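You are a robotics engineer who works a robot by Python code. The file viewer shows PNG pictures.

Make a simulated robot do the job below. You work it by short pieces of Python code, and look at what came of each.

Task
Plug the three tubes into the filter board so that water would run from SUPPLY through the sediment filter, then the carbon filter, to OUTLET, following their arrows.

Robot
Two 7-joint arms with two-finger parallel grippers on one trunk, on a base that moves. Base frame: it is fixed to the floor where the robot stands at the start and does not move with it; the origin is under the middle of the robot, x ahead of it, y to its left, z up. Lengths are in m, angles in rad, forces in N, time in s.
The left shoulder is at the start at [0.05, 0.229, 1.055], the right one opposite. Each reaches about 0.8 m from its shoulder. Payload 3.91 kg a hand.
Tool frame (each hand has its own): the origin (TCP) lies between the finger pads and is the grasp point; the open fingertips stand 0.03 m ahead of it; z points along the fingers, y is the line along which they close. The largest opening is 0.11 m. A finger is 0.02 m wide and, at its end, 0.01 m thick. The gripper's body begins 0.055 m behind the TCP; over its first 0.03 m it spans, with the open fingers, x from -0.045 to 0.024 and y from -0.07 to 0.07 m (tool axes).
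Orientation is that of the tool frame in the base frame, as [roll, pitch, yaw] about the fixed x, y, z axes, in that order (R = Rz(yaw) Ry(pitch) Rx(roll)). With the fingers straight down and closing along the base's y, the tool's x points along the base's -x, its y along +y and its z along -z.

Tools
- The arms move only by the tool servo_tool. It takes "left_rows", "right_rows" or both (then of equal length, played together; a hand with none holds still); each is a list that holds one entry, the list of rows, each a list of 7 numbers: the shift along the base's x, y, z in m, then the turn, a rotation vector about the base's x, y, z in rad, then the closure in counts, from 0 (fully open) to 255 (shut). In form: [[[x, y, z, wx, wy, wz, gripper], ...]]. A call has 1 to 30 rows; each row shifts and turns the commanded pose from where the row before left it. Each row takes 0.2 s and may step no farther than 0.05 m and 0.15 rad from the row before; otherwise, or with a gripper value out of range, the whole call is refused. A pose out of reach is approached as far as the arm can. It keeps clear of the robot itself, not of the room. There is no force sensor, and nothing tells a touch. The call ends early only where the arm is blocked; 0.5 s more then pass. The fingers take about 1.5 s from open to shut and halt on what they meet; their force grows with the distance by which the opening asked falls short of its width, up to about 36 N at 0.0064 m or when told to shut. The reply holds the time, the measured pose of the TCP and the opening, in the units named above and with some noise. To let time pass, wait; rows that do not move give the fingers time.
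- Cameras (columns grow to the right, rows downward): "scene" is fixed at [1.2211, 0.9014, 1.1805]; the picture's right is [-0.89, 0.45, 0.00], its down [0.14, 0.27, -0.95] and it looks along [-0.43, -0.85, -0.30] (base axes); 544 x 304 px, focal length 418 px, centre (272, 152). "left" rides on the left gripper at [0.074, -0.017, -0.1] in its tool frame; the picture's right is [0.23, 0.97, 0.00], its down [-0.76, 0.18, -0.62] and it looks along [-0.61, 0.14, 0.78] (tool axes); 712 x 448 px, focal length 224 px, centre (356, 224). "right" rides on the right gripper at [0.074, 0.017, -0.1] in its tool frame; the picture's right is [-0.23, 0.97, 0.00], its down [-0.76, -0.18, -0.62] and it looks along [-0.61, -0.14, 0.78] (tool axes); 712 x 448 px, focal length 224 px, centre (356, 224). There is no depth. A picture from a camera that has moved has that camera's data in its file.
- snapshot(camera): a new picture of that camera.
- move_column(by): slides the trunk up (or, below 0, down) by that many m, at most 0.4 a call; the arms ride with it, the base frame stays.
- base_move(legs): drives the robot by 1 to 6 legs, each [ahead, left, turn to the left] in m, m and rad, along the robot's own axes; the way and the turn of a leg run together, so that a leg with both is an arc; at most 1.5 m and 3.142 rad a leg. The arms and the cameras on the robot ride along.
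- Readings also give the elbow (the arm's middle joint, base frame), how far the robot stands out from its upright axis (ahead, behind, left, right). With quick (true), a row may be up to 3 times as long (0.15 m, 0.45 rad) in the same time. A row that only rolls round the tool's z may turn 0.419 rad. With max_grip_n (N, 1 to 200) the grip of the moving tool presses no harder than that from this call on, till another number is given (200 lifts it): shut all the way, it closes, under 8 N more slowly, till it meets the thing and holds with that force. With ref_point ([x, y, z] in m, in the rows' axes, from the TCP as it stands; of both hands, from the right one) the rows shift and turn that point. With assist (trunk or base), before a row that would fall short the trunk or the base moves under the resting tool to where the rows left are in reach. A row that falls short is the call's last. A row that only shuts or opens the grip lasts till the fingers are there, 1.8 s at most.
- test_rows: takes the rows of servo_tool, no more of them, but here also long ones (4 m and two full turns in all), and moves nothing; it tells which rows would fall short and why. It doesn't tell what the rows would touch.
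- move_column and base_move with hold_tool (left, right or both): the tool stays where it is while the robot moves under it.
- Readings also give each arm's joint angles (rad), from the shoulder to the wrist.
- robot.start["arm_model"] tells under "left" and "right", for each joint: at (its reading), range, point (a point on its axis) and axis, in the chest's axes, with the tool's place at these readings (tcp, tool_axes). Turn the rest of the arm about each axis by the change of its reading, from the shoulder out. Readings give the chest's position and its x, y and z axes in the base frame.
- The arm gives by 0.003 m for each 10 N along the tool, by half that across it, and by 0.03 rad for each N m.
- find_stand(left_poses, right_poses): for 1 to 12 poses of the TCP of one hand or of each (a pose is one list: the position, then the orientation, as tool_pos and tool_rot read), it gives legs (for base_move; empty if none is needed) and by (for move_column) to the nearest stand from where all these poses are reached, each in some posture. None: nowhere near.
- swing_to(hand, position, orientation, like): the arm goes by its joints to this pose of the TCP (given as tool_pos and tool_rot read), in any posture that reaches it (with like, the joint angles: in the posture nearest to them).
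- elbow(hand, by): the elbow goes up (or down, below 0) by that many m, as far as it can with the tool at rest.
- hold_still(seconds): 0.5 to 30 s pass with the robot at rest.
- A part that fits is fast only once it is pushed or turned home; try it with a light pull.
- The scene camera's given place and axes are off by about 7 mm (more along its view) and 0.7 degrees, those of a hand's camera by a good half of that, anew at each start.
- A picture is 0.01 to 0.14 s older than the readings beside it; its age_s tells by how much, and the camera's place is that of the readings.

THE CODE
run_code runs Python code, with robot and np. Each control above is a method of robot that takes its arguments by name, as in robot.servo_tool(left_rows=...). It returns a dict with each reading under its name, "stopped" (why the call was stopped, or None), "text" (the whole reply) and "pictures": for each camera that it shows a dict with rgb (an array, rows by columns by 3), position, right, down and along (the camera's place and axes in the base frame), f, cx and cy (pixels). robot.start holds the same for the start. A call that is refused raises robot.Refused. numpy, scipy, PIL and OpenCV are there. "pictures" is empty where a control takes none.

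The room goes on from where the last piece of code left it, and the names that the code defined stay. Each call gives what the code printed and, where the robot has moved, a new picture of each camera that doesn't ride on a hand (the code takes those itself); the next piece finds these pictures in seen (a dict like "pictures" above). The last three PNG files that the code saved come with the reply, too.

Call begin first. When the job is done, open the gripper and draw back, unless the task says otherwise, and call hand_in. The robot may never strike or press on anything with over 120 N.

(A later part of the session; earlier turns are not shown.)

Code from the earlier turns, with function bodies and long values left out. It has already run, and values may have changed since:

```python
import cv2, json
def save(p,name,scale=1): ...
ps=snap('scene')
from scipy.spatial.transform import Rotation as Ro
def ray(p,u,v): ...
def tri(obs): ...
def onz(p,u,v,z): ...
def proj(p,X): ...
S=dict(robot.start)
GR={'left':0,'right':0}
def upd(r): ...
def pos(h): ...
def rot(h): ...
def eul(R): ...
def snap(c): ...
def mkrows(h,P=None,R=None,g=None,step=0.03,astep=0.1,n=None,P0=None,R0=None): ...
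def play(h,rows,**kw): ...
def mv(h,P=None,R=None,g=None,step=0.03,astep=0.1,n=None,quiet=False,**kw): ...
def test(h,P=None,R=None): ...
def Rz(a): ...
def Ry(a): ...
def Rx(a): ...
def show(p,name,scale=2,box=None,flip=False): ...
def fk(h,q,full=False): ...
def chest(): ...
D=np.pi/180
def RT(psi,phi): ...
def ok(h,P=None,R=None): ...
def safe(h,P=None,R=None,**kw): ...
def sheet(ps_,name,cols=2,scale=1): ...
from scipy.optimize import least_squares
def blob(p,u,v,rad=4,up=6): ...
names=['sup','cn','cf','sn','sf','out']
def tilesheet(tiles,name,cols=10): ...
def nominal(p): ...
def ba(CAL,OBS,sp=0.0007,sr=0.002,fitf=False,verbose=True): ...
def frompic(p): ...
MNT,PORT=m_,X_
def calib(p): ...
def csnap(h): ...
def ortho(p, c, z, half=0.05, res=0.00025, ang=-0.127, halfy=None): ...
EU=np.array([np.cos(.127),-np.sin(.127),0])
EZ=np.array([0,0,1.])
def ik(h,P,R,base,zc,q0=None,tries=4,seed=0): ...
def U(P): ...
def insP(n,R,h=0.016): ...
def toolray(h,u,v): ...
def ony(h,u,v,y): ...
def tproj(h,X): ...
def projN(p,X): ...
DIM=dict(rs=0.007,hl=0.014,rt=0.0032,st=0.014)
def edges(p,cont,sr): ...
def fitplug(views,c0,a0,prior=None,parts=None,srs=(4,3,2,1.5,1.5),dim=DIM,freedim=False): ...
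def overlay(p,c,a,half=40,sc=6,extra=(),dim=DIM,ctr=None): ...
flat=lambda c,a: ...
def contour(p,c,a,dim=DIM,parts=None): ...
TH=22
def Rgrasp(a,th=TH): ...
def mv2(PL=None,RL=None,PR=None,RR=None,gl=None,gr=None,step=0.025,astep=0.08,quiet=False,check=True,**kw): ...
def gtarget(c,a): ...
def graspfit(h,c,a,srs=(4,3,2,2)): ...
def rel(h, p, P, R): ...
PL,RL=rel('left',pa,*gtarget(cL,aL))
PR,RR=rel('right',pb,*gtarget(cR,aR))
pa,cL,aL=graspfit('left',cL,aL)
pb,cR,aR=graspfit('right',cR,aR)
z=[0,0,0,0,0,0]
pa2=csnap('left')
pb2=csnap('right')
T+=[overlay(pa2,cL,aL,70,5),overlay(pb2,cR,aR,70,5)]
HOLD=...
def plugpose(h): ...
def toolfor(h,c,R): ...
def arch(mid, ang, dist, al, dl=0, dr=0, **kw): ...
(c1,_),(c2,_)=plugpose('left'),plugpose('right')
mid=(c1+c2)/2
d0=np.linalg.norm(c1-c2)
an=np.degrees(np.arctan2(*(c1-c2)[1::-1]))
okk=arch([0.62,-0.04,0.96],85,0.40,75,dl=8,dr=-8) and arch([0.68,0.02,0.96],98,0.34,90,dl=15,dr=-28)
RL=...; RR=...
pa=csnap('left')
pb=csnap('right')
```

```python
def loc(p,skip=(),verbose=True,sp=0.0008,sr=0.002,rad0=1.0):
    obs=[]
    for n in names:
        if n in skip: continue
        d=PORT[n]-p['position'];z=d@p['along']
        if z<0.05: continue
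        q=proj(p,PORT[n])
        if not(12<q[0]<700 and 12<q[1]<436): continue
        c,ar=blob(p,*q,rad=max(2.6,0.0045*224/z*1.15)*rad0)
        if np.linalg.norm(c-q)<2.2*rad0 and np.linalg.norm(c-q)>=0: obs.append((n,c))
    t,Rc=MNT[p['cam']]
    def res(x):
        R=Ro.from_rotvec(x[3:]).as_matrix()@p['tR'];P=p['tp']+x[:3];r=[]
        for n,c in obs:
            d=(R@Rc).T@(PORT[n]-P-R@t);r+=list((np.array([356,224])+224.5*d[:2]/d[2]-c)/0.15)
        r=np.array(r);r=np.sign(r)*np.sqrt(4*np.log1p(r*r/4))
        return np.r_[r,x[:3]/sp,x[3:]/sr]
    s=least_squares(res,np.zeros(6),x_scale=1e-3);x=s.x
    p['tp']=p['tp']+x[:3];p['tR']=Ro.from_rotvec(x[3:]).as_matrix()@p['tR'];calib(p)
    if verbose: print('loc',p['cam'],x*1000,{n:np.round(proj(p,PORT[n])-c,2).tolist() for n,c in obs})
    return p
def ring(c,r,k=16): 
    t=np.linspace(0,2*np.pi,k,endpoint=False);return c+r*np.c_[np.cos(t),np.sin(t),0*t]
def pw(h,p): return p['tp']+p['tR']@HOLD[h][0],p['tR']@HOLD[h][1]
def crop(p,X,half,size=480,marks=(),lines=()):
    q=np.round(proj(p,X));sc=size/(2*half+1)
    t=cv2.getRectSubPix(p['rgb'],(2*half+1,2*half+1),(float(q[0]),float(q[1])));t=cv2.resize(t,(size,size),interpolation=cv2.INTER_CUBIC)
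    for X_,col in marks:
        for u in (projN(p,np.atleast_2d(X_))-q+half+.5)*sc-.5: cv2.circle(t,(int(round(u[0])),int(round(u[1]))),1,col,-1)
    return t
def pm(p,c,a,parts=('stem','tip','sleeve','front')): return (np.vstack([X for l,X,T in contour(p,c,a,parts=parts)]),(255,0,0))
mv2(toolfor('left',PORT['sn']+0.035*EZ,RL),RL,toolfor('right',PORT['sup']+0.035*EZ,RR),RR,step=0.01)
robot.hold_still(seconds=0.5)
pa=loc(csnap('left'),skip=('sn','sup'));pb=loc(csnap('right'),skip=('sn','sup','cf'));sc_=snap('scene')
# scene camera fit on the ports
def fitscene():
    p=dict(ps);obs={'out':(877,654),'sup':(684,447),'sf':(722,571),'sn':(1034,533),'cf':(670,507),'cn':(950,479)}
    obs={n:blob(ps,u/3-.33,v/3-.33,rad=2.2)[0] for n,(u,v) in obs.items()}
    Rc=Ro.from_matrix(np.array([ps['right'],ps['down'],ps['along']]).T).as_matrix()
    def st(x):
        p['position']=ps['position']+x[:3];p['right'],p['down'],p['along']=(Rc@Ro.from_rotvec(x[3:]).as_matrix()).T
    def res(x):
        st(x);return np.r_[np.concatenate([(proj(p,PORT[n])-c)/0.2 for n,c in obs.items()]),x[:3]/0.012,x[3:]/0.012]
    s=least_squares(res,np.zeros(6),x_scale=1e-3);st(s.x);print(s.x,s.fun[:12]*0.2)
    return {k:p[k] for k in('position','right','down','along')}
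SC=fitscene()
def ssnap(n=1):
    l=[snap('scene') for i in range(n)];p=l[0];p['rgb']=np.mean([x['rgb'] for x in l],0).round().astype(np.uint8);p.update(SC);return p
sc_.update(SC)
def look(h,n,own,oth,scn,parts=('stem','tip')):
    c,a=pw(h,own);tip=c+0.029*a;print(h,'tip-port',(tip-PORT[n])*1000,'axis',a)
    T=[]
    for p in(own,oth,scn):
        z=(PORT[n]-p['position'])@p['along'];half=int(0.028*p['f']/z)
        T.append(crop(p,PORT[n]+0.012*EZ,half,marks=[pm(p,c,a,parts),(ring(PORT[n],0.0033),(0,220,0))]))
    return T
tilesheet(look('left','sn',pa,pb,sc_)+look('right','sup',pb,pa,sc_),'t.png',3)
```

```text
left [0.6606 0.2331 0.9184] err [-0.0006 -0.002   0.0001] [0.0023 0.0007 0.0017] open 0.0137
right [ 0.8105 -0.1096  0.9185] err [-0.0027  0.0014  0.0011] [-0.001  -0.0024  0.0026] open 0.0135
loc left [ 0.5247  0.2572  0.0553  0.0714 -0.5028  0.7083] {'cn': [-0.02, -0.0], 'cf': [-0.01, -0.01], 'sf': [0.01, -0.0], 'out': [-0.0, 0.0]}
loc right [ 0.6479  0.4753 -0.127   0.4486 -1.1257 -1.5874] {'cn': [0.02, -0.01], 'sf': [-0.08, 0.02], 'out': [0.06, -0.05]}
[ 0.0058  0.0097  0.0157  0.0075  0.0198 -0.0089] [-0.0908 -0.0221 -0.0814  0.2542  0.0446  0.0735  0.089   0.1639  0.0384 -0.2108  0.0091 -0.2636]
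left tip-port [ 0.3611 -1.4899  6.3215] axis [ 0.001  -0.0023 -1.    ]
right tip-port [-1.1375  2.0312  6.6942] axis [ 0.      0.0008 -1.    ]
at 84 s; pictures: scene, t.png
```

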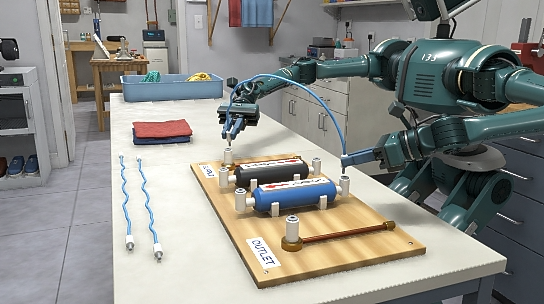

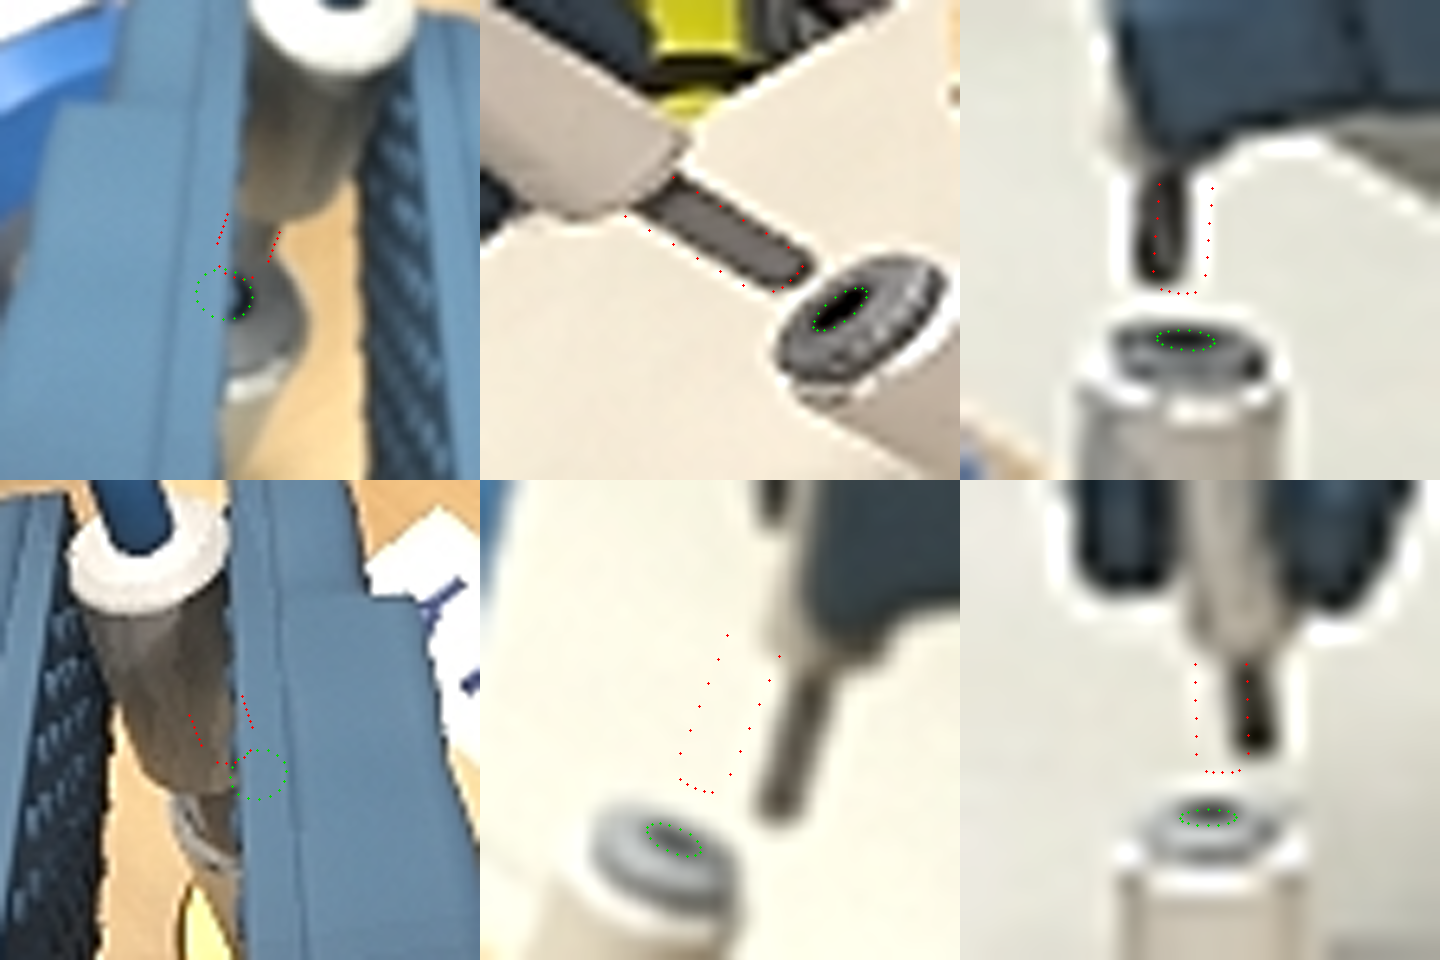

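```python
def gridcrop(p,q,half,size=480,step=5):
    q=np.round(q).astype(int);sc=size/(2*half+1)
    t=cv2.getRectSubPix(p['rgb'],(2*half+1,2*half+1),(float(q[0]),float(q[1])));t=cv2.resize(t,(size,size),interpolation=cv2.INTER_CUBIC)
    for k in range(2):
        for v in range(q[k]-half,q[k]+half+1):
            if v%step==0:
                s=int(round((v-q[k]+half+.5)*sc-.5))
                if k==0: cv2.line(t,(s,0),(s,6),(255,0,0),1);(v%(2*step)==0) and cv2.putText(t,str(v),(s-12,18),0,0.4,(255,0,0),1)
                else: cv2.line(t,(0,s),(6,s),(255,0,0),1);(v%(2*step)==0) and cv2.putText(t,str(v),(8,s+4),0,0.4,(255,0,0),1)
    return t
T=[]
for h,own,oth in(('left',pa,pb),('right',pb,pa)):
    c,a=pw(h,own)
    for p in(own,oth,sc_):
        z=(c-p['position'])@p['along'];half=int(0.034*p['f']/z)
        T.append(crop(p,c+0.006*a,half,marks=[pm(p,c,a,None)]))
tilesheet(T,'t.png',3)
tilesheet([gridcrop(p,[356,198],40,700) for p in(pa2,pa,pb2,pb)],'u.png',2)
```

```text
at 84 s; pictures: t.png, u.png
```

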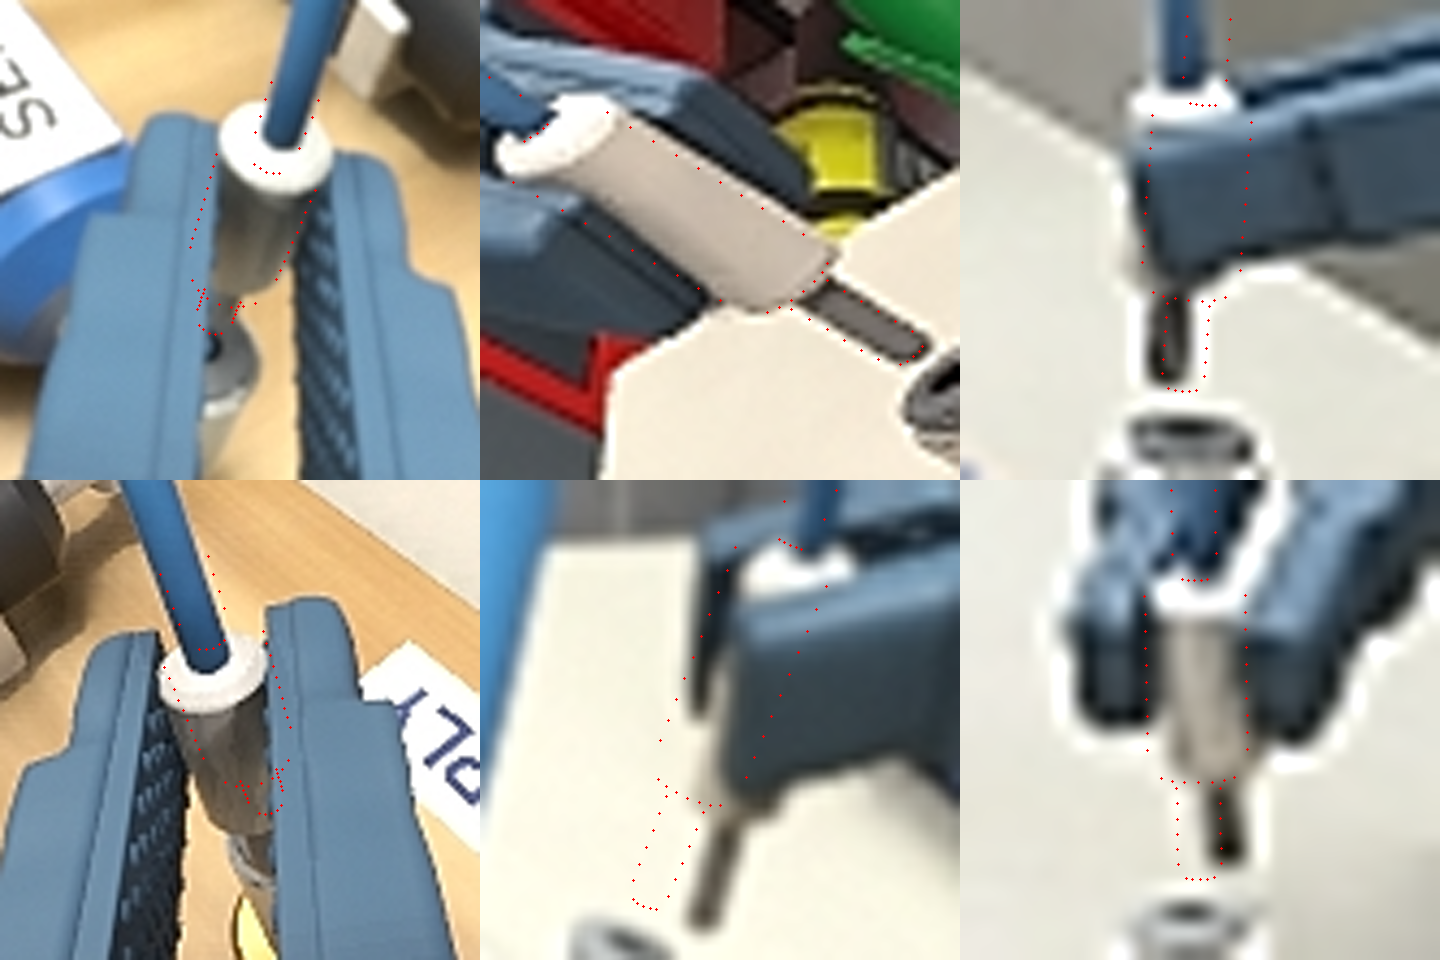

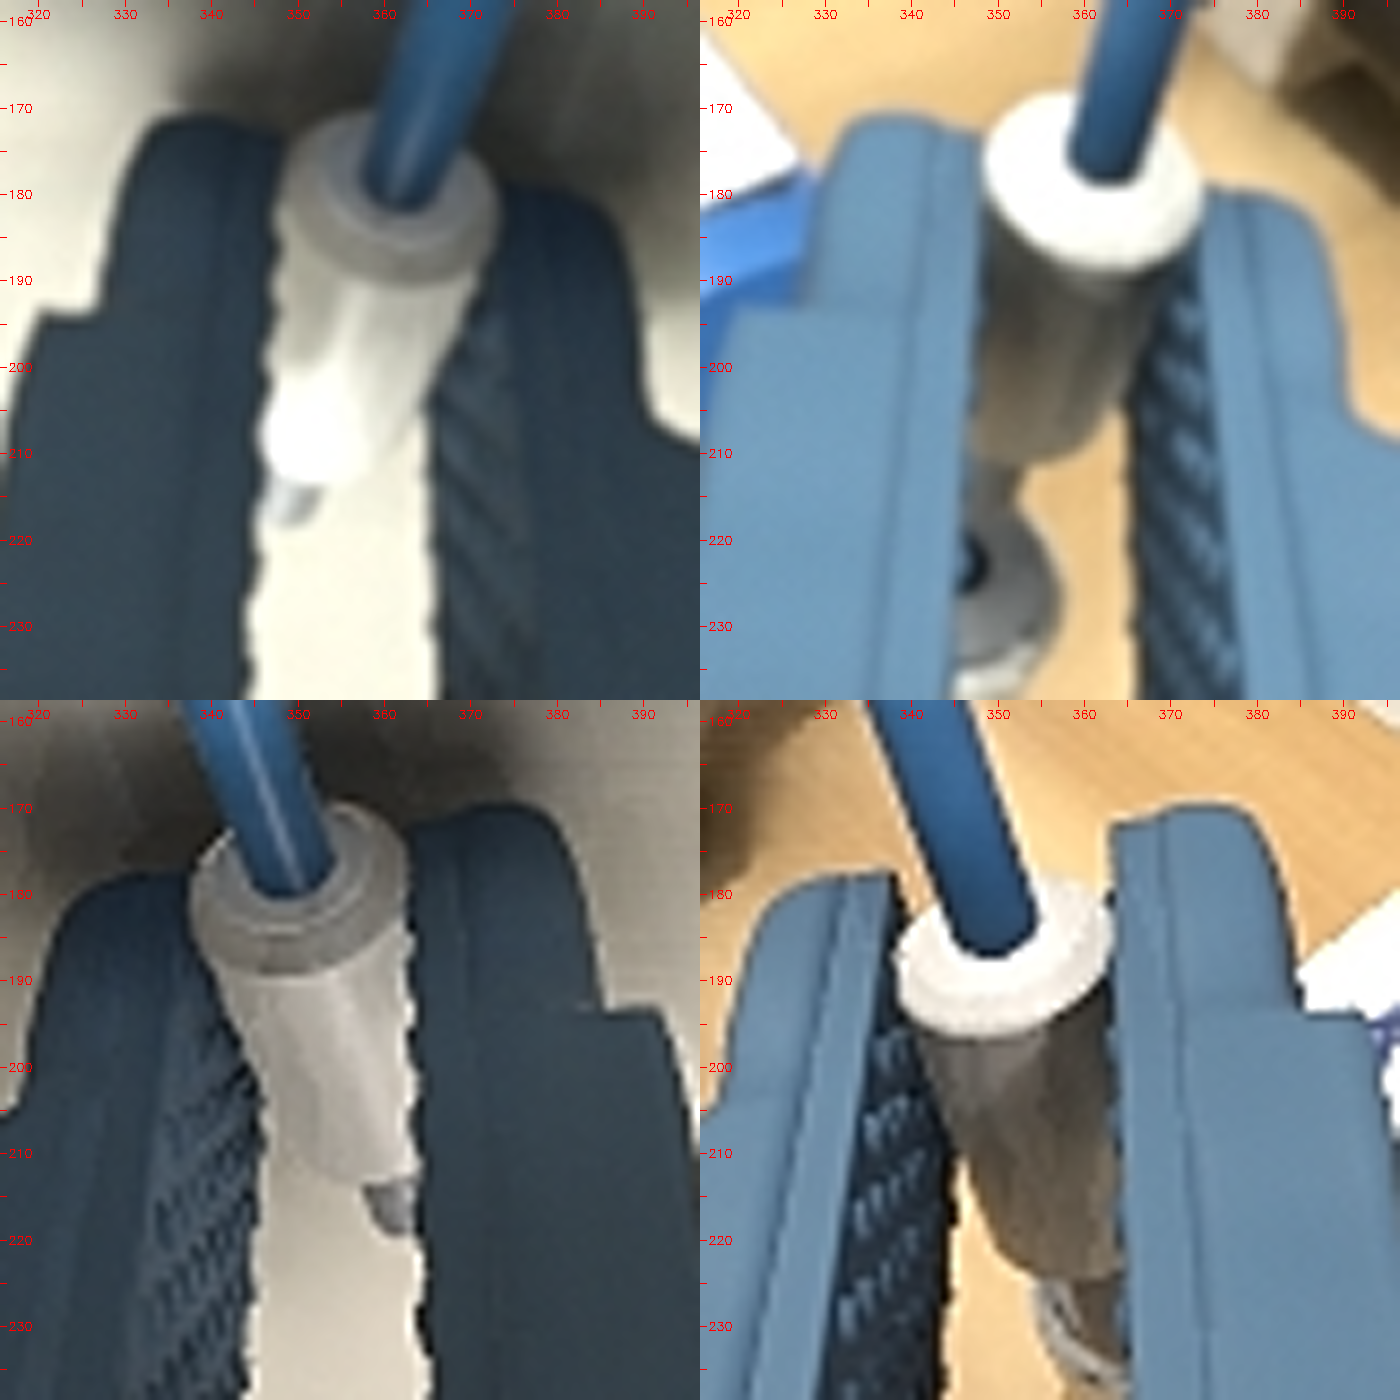

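```python
DIM.update(rt=0.0027,st=0.0157)
def fithold(h,views,parts,c0=None,a0=None,srs=(2.5,2,1.5,1.2,1.2),ya=0.03):
    own=views[0];c,a=pw(h,own)
    if c0 is not None: c=c0
    if a0 is not None: a=a0
    R=own['tR'];y0={'left':0.0005,'right':0.0}[h]
    c,a,e=fitplug(views,c,a,lambda c,a:[((R.T@(c-own['tp']))[1]-y0)/0.0006,(R.T@a)[1]/ya],parts=parts,srs=srs)
    ct,at=R.T@(c-own['tp']),R.T@a
    print(h,'c',c,'a',a,'e',round(e,2),'tool',ct,at)
    return c,a,ct,at
c,a=pw('left',pa);f=pa['tR'][:,2].copy();f[2]=0;f/=np.linalg.norm(f)
rL=fithold('left',[pa,pb,sc_],[('back','front'),('stem','tip','sleeve','front','back'),('stem','tip')],c0=c+0.0022*f)
c,a=pw('right',pb);f=pb['tR'][:,2].copy();f[2]=0;f/=np.linalg.norm(f)
rR=fithold('right',[pb,pa,sc_],[('back','front'),('stem','tip'),('stem','tip')],c0=c-0.006*f,a0=a-0.15*f,ya=0.08)
T=[]
for r_,own,oth in((rL,pa,pb),(rR,pb,pa)):
    c,a=r_[:2]
    for p in(own,oth,sc_):
        z=(c-p['position'])@p['along'];half=int(0.034*p['f']/z)
        T.append(crop(p,c+0.006*a,half,marks=[pm(p,c,a,None)]))
tilesheet(T,'t.png',3)
```

```text
left c [0.6772 0.2143 0.9097] a [-0.0222  0.0097 -0.9997] e 0.6 tool [0.001  0.0005 0.0264] [-0.9357  0.0101  0.3526]
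right c [ 0.8219 -0.0964  0.9085] a [-0.0964 -0.0841 -0.9918] e 0.37 tool [-0.0029 -0.0005  0.0184] [-0.967  -0.0187  0.254 ]
at 84 s; pictures: t.png
```

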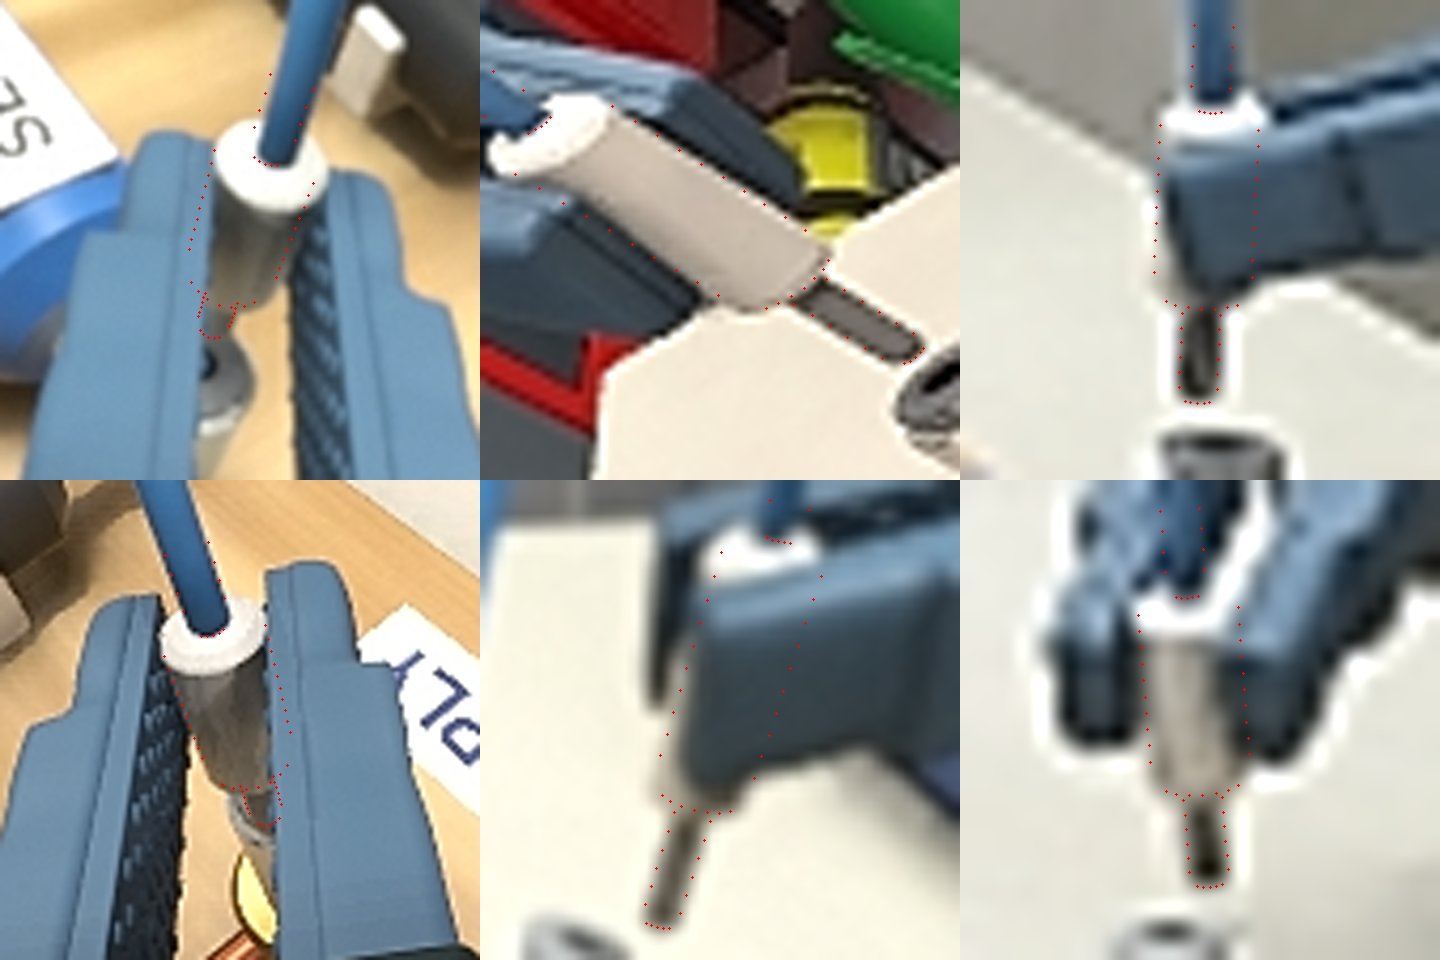

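```python
TIP=0.014+0.0157
HOLD['left']=rL[2:];HOLD['right']=rR[2:]
def aim(h,n,own,gap,rotate=True):
    c,a=pw(h,own)
    w=np.cross(a,-EZ) if rotate else np.zeros(3)
    R=Ro.from_rotvec(w).as_matrix()@own['tR']
    P=PORT[n]+gap*EZ-R@(HOLD[h][0]+TIP*HOLD[h][1])
    return rel(h,own,P,R)
OWNP=('back','front')
def measure(nL,nR,partsL=None,partsR=None,skipL=(),skipR=(),scene=True,name='t.png'):
    global pa,pb,sc_
    pa=loc(csnap('left'),skip=(nL,nR)+tuple(skipL),verbose=False);pb=loc(csnap('right'),skip=(nL,nR)+tuple(skipR),verbose=False);sc_=ssnap()
    T=[]
    for h,n,own,oth,parts in(('left',nL,pa,pb,partsL),('right',nR,pb,pa,partsR)):
        if parts:
            vs=[(p,pp) for p,pp in zip((own,oth,sc_),parts) if pp]
            r_=fithold(h,[v[0] for v in vs],[v[1] for v in vs]);HOLD[h]=r_[2:]
        if parts is None: continue
        c,a=pw(h,own);print(h,'tip-port mm',(c+TIP*a-PORT[n])*1000)
        for p in(own,oth,sc_):
            z=(c-p['position'])@p['along'];half=int(0.034*p['f']/z)
            T.append(crop(p,c+0.014*a,half,marks=[pm(p,c,a,None),(ring(PORT[n],0.0033),(0,220,0))]))
    tilesheet(T,name,3)
mv2(*aim('left','sn',pa,0.003),*aim('right','sup',pb,0.004),step=0.004,astep=0.04)
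PL_=[OWNP,('stem','tip','sleeve','front','back'),('stem','tip')];PR_=[OWNP,('stem','tip'),('stem','tip')]
measure('sn','sup',PL_,PR_,skipR=('cf',))
```

```text
left [0.6583 0.2389 0.9146] err [ 0.0002  0.0019 -0.    ] [-0.0111 -0.003  -0.0013] open 0.0137
right [ 0.8161 -0.1082  0.9141] err [ 0.0011 -0.     -0.0007] [-0.0018  0.0061  0.0001] open 0.0135
left c [0.675  0.2192 0.9066] a [-0.0052  0.0095 -0.9999] e 0.58 tool [0.0011 0.     0.0264] [-0.9365  0.0126  0.3505]
left tip-port mm [0.0689 1.3143 3.1348]
right c [ 0.8282 -0.0923  0.9025] a [-0.0555 -0.0762 -0.9955] e 0.43 tool [-0.0063 -0.0007  0.022 ] [-0.9873 -0.0141  0.1585]
right tip-port mm [-0.6337 -0.379  -0.3288]
at 85 s; pictures: scene, t.png
```

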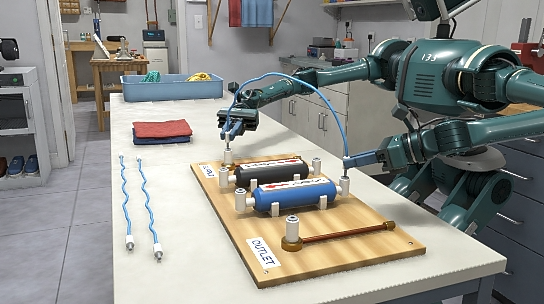

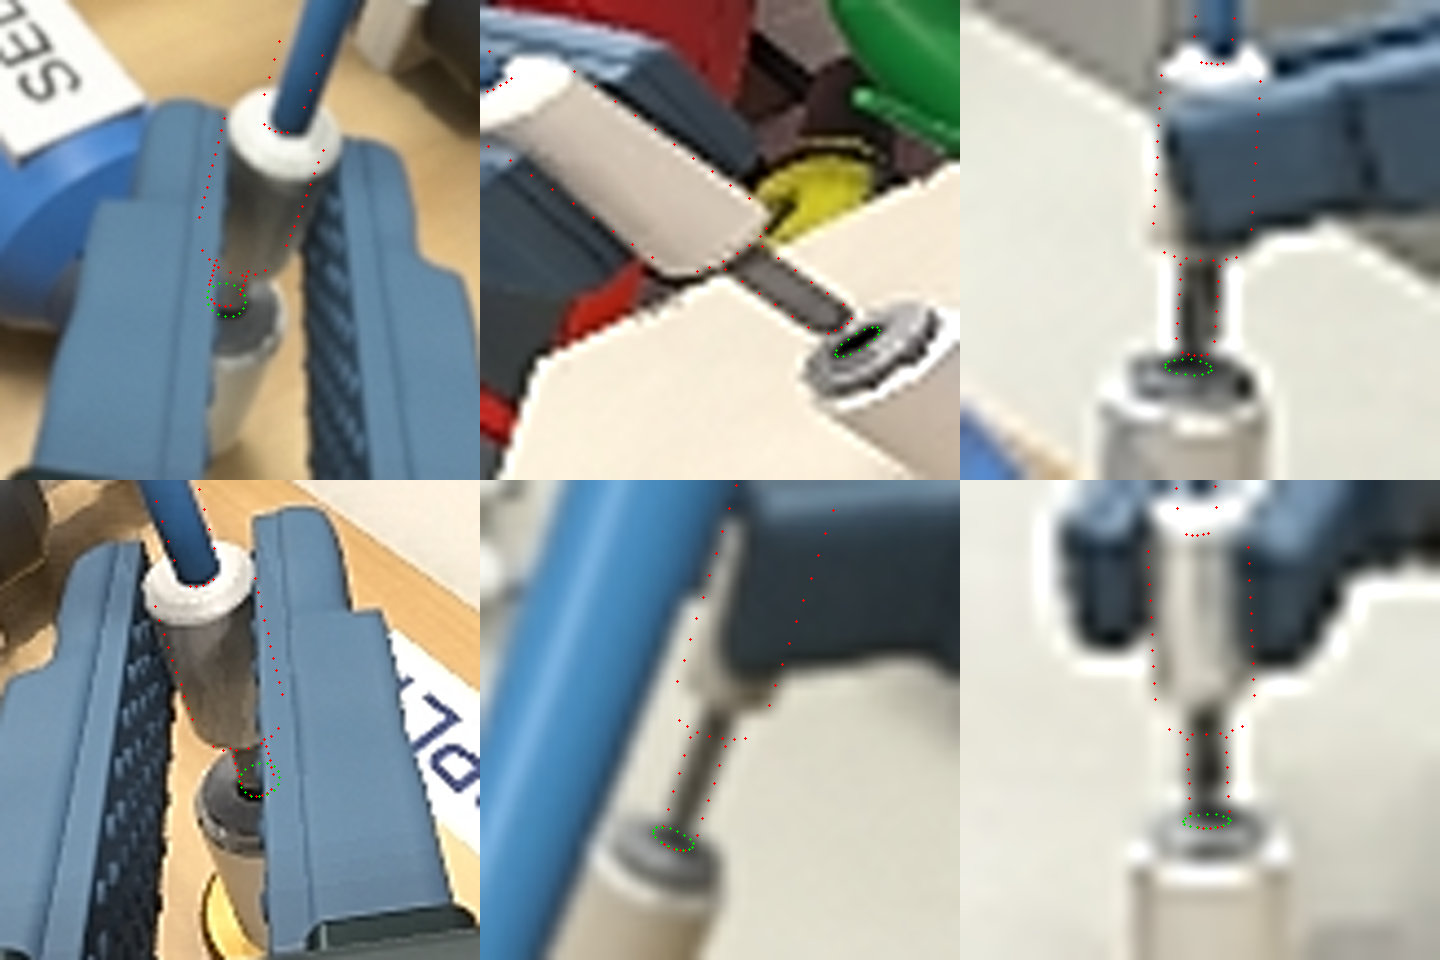

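```python
HOLD['right']=rR[2:]
c,a=pw('right',pb);print((c+TIP*a-PORT['sup'])*1000,a)
mv2(*aim('left','sn',pa,0.002,False),*aim('right','sup',pb,0.004,False),step=0.004,astep=0.04)
robot.hold_still(seconds=0.5)
measure('sn','sup',[],[],skipR=('cf',))
```

```text
[-0.4701 -0.1297  3.6909] [ 0.0043  0.001  -1.    ]
left [0.6589 0.2368 0.9134] err [ 0.0007 -0.0008 -0.0001] [-0.  0. -0.] open 0.0137
right [ 0.8167 -0.1086  0.916 ] err [ 0.0001 -0.0005  0.0016] [-0.0003 -0.0004  0.0021] open 0.0135
left tip-port mm [-0.364   0.3857  1.6942]
right tip-port mm [ 1.2156 -0.819   4.2664]
at 86 s; pictures: scene, t.png
```

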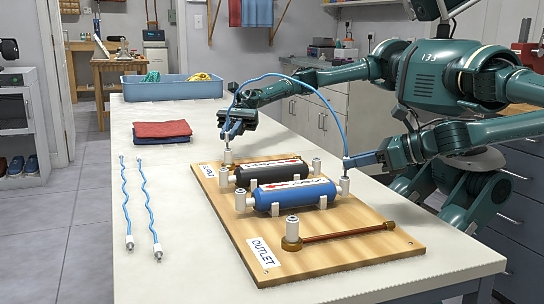

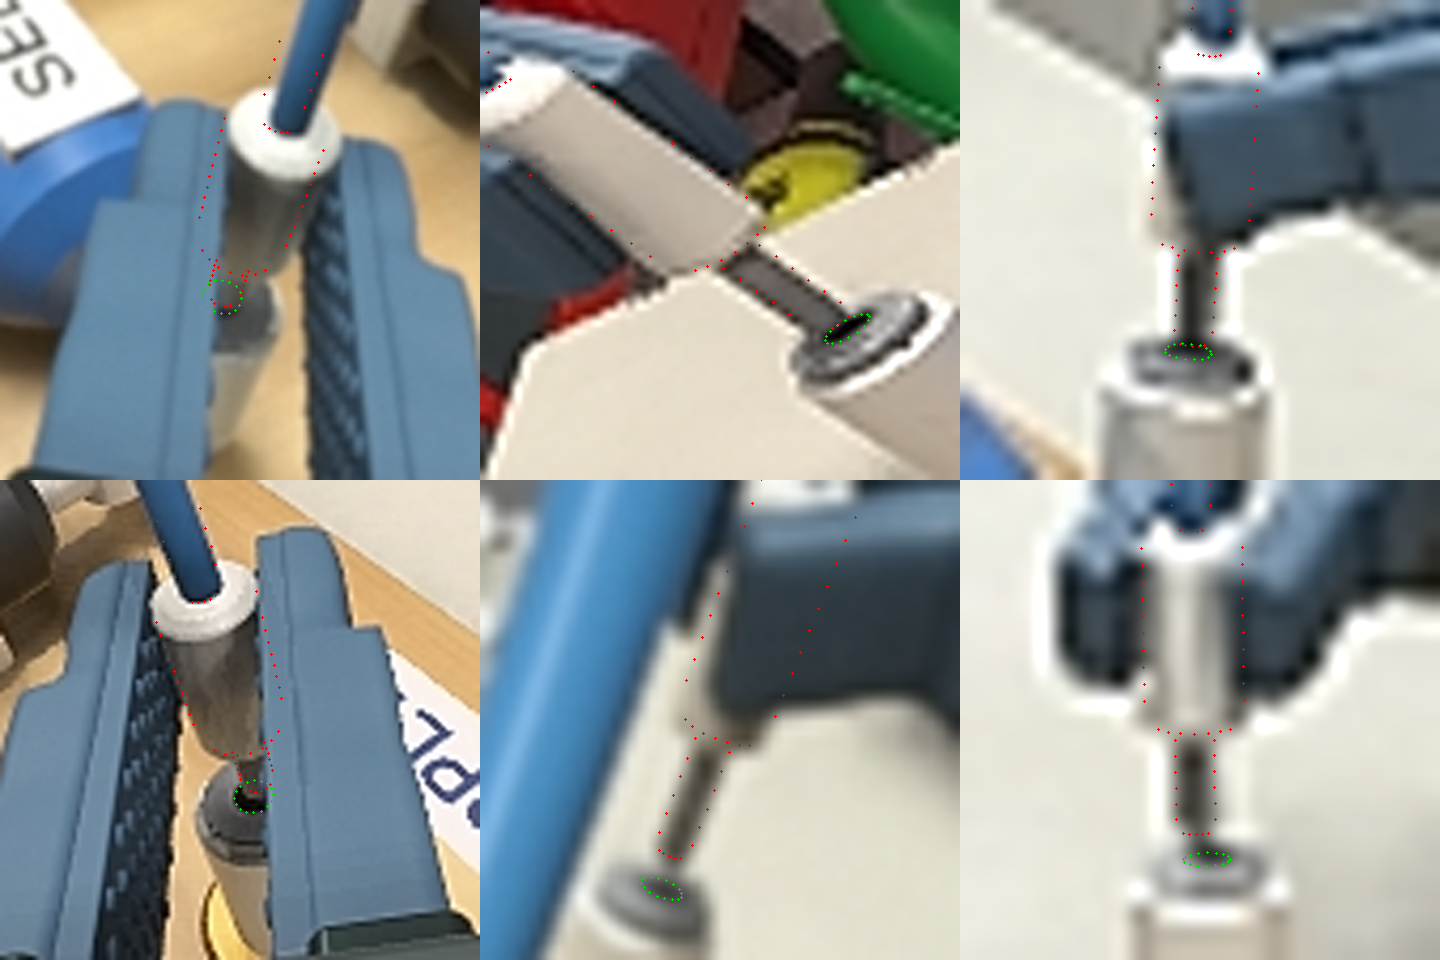

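```python
def nudge(h,d,n=1,w=(0,0,0),g=None,hold=0.5,**kw):
    g=GR[h] if g is None else g
    r=play(h,[[*map(float,np.array(d)/n),*map(float,np.array(w)/n),g]]*n,**kw)
    if hold: upd(robot.hold_still(seconds=hold))
    return r
nudge('left',[0.0003,-0.0003,-0.006],4)
measure('sn','sup',[],[],skipR=('cf',))
```

```text
left tip-port mm [ 0.3727  0.3231 -3.9274]
right tip-port mm [ 1.0982 -0.8808  4.2148]
at 87 s; pictures: scene, t.png
```

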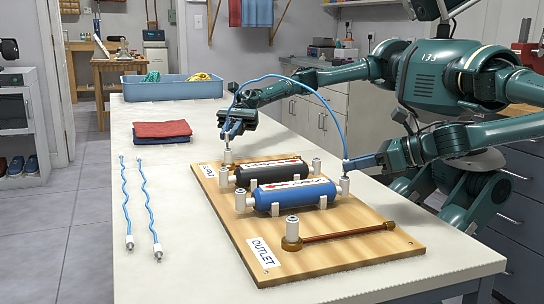

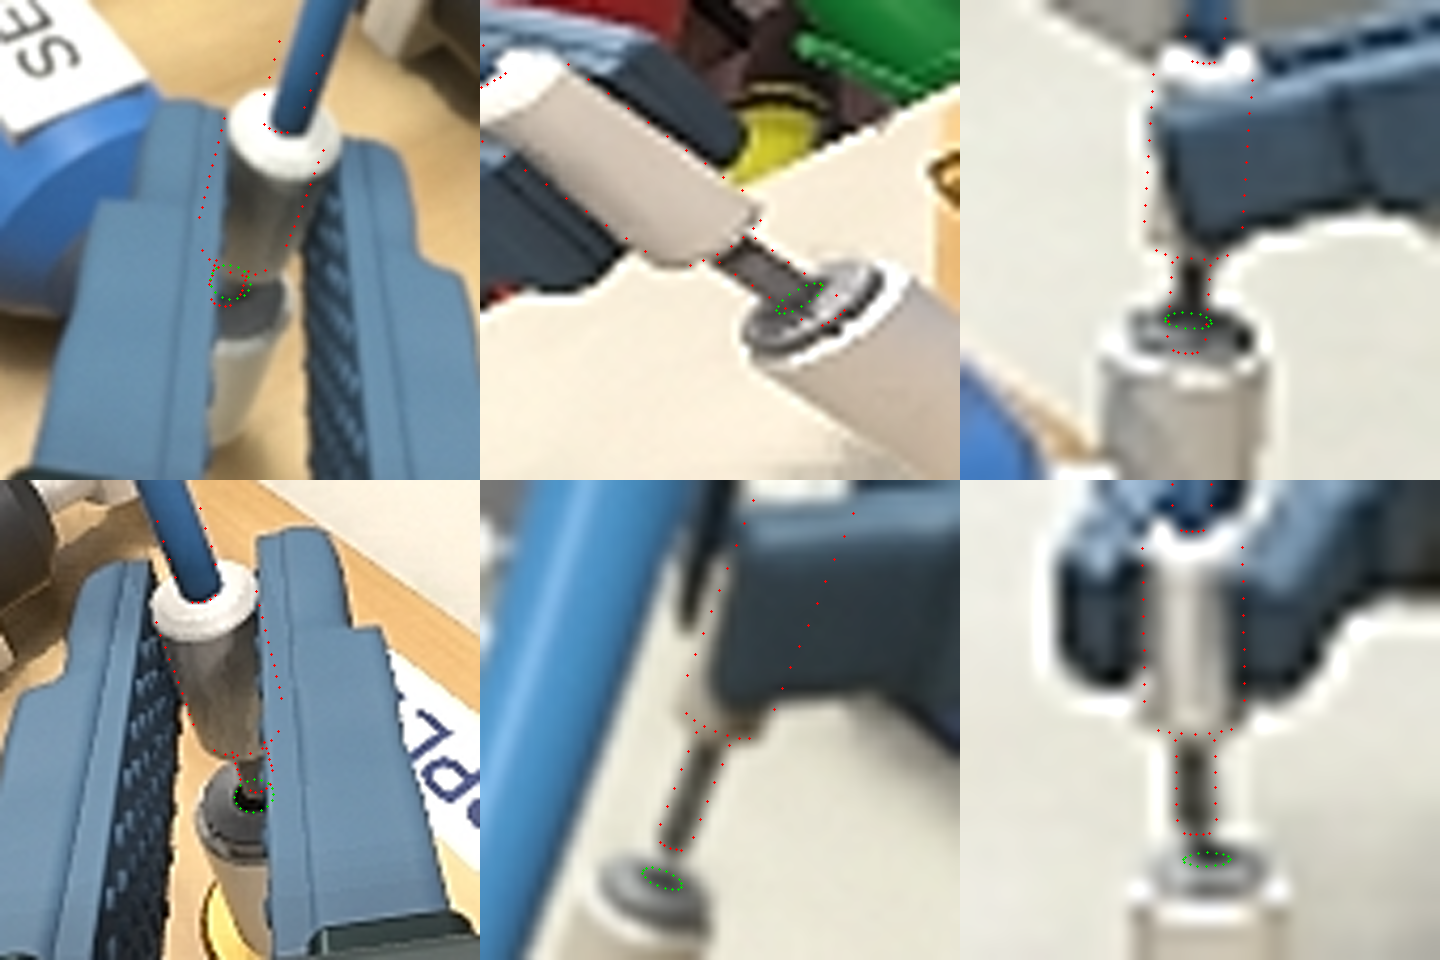

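```python
nudge('left',[-0.0002,-0.0002,-0.010],6)
measure('sn','sup',[],[],skipR=('cf',))
```

```text
left tip-port mm [  0.5273   0.5918 -10.1468]
right tip-port mm [ 0.9809 -0.6838  4.506 ]
at 89 s; pictures: scene, t.png
```

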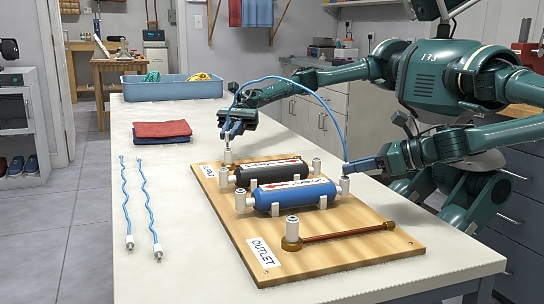

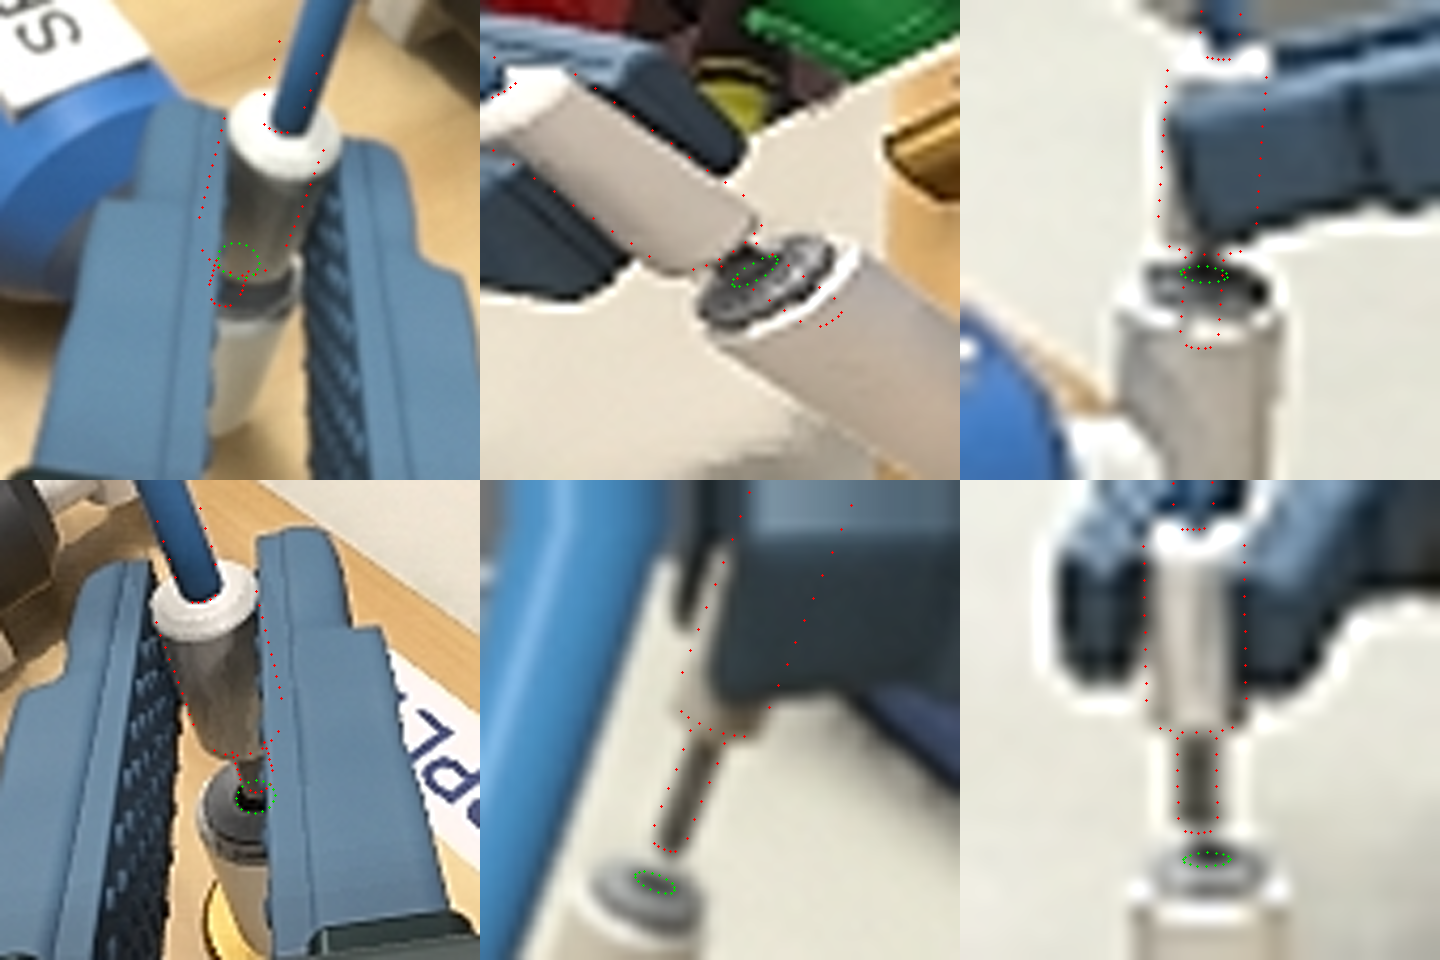

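```python
print(pos('left'),S['left_tool_rot'],pw('left',pa))
nudge('left',[-0.0002,-0.0002,-0.005],4)
measure('sn','sup',[],None,skipR=('cf',))
print(pos('left'),S['left_tool_rot'],pw('left',pa),S['left_opening'])
```

```text
[0.6586 0.238  0.9014] [-3.087, -1.208, -0.921] (array([0.6753, 0.2185, 0.8933]), array([ 0.003 ,  0.0067, -1.    ]))
left tip-port mm [  0.5286   0.4457 -11.6951]
[0.6583 0.2383 0.8996] [-3.075, -1.214, -0.929] (array([0.6751, 0.2184, 0.8918]), array([ 0.0099,  0.005 , -0.9999])) 0.0137
at 91 s; pictures: scene, t.png
```

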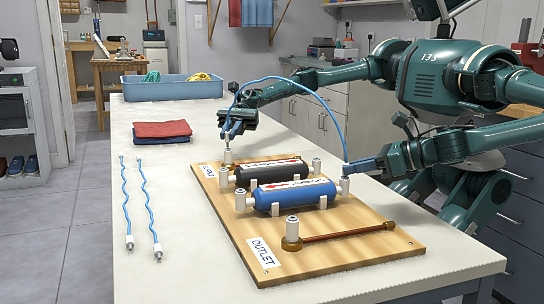

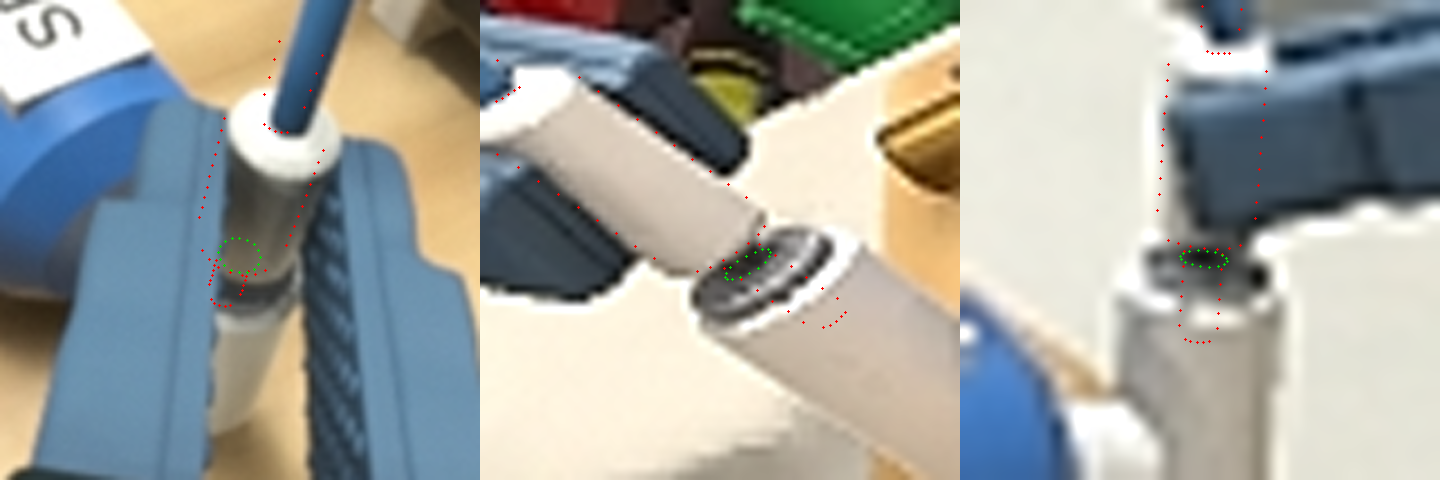

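```python
r=nudge('left',[-0.0002,-0.0001,-0.004],4);print(r['text'])
measure('sn','sup',[],None,skipR=('cf',))
print(pos('left'),S['left_tool_rot'],pw('left',pa),S['left_opening'])
```

```text
time: 92.1
left_tool_pos: [0.6579, 0.2384, 0.8959]
left_tool_rot: [-3.078, -1.214, -0.925]
left_opening: 0.0137
left_joint angles: [1.229, 1.484, -1.525, 1.871, -0.438, 0.319, -1.374]
left_elbow: [0.2865, 0.5005, 1.0463]
right_tool_pos: [0.8158, -0.1082, 0.9155]
right_tool_rot: [3.058, -1.317, 0.947]
right_opening: 0.0135
right_joint angles: [1.36, 0.307, -1.484, 0.901, -0.559, 0.422, -1.278]
right_elbow: [0.4217, -0.3637, 0.9997]
left joints allow a turn about the tool's z of: [1.745, -4.712]
trunk travel left (down, up): [-0.275, 0.228]
robot x, y, heading: [0.1221, -0.0189, -0.136]
stands out: [0.734, 0.295, 0.594, 0.368]
chest position: [0.1195, -0.0152, 1.0593]
chest axes: [[0.9911, -0.1332, 0.001], [0.1332, 0.9911, 0.0003], [-0.001, -0.0001, 1.0]]
left tip-port mm [  0.6607   0.43   -15.8827]
[0.6579 0.2384 0.8959] [-3.078, -1.216, -0.925] (array([0.6752, 0.2185, 0.8876]), array([ 0.0091,  0.004 , -1.    ])) 0.0137
at 93 s; pictures: scene, t.png
```

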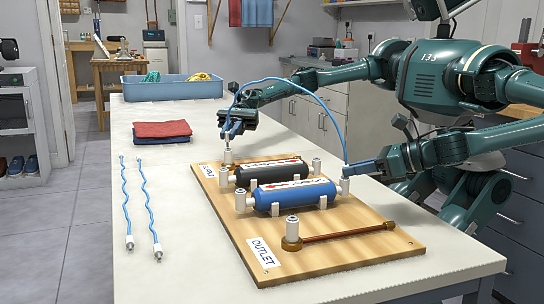

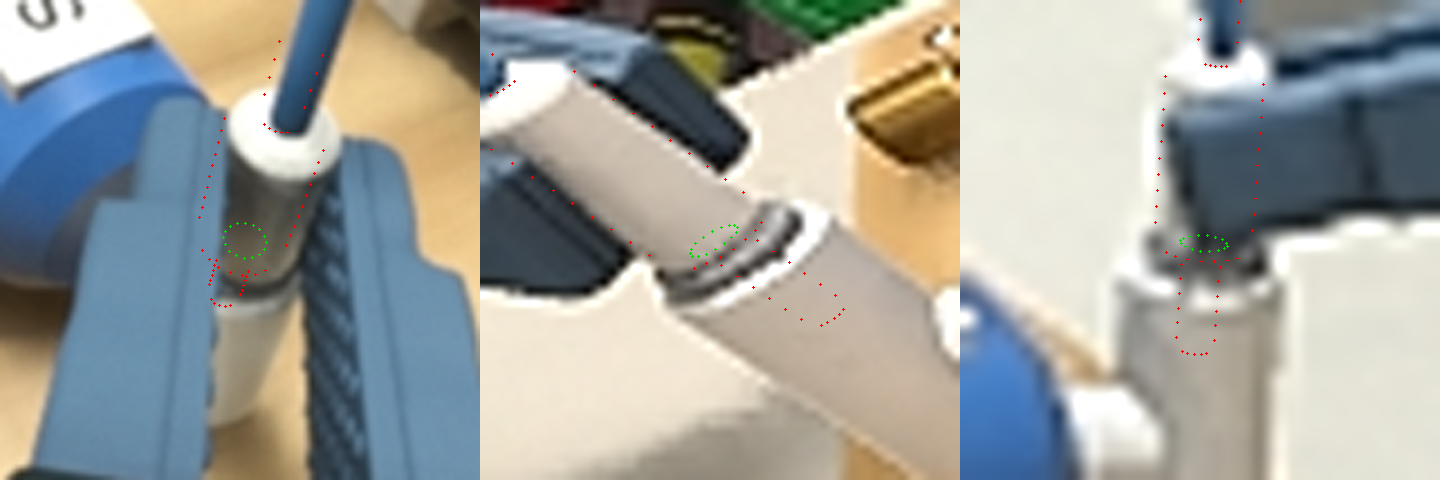

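```python
def depth(h,n,skip=()):
    p=loc(csnap(h),skip=(n,)+tuple(skip),verbose=False);c,a=pw(h,p);d=(c+TIP*a-PORT[n])*1000;print(h,n,'tip',d,'axis',a,'open',S[h+'_opening']);return d
nudge('left',[0,0,-0.003],3);depth('left','sn',('sup',))
nudge('left',[0,0,0.006],3);depth('left','sn',('sup',))
nudge('left',[0,0,0.004],3);depth('left','sn',('sup',))
nudge('left',[0,0,0.003],3);depth('left','sn',('sup',))
measure('sn','sup',[],[],skipR=('cf',))
```

```text
left sn tip [  0.661    0.4139 -15.8482] axis [ 0.013   0.001  -0.9999] open 0.0137
left sn tip [  0.5826   0.2976 -15.9505] axis [ 0.0063  0.0058 -1.    ] open 0.0137
left sn tip [  0.7185   0.6976 -15.8359] axis [-0.0008  0.0102 -0.9999] open 0.0137
left sn tip [  0.5941   0.4659 -15.9561] axis [-0.0048  0.0139 -0.9999] open 0.0137
left tip-port mm [  0.587    0.4747 -15.9471]
right tip-port mm [ 1.4592 -0.784   3.9649]
at 98 s; pictures: scene, t.png
```

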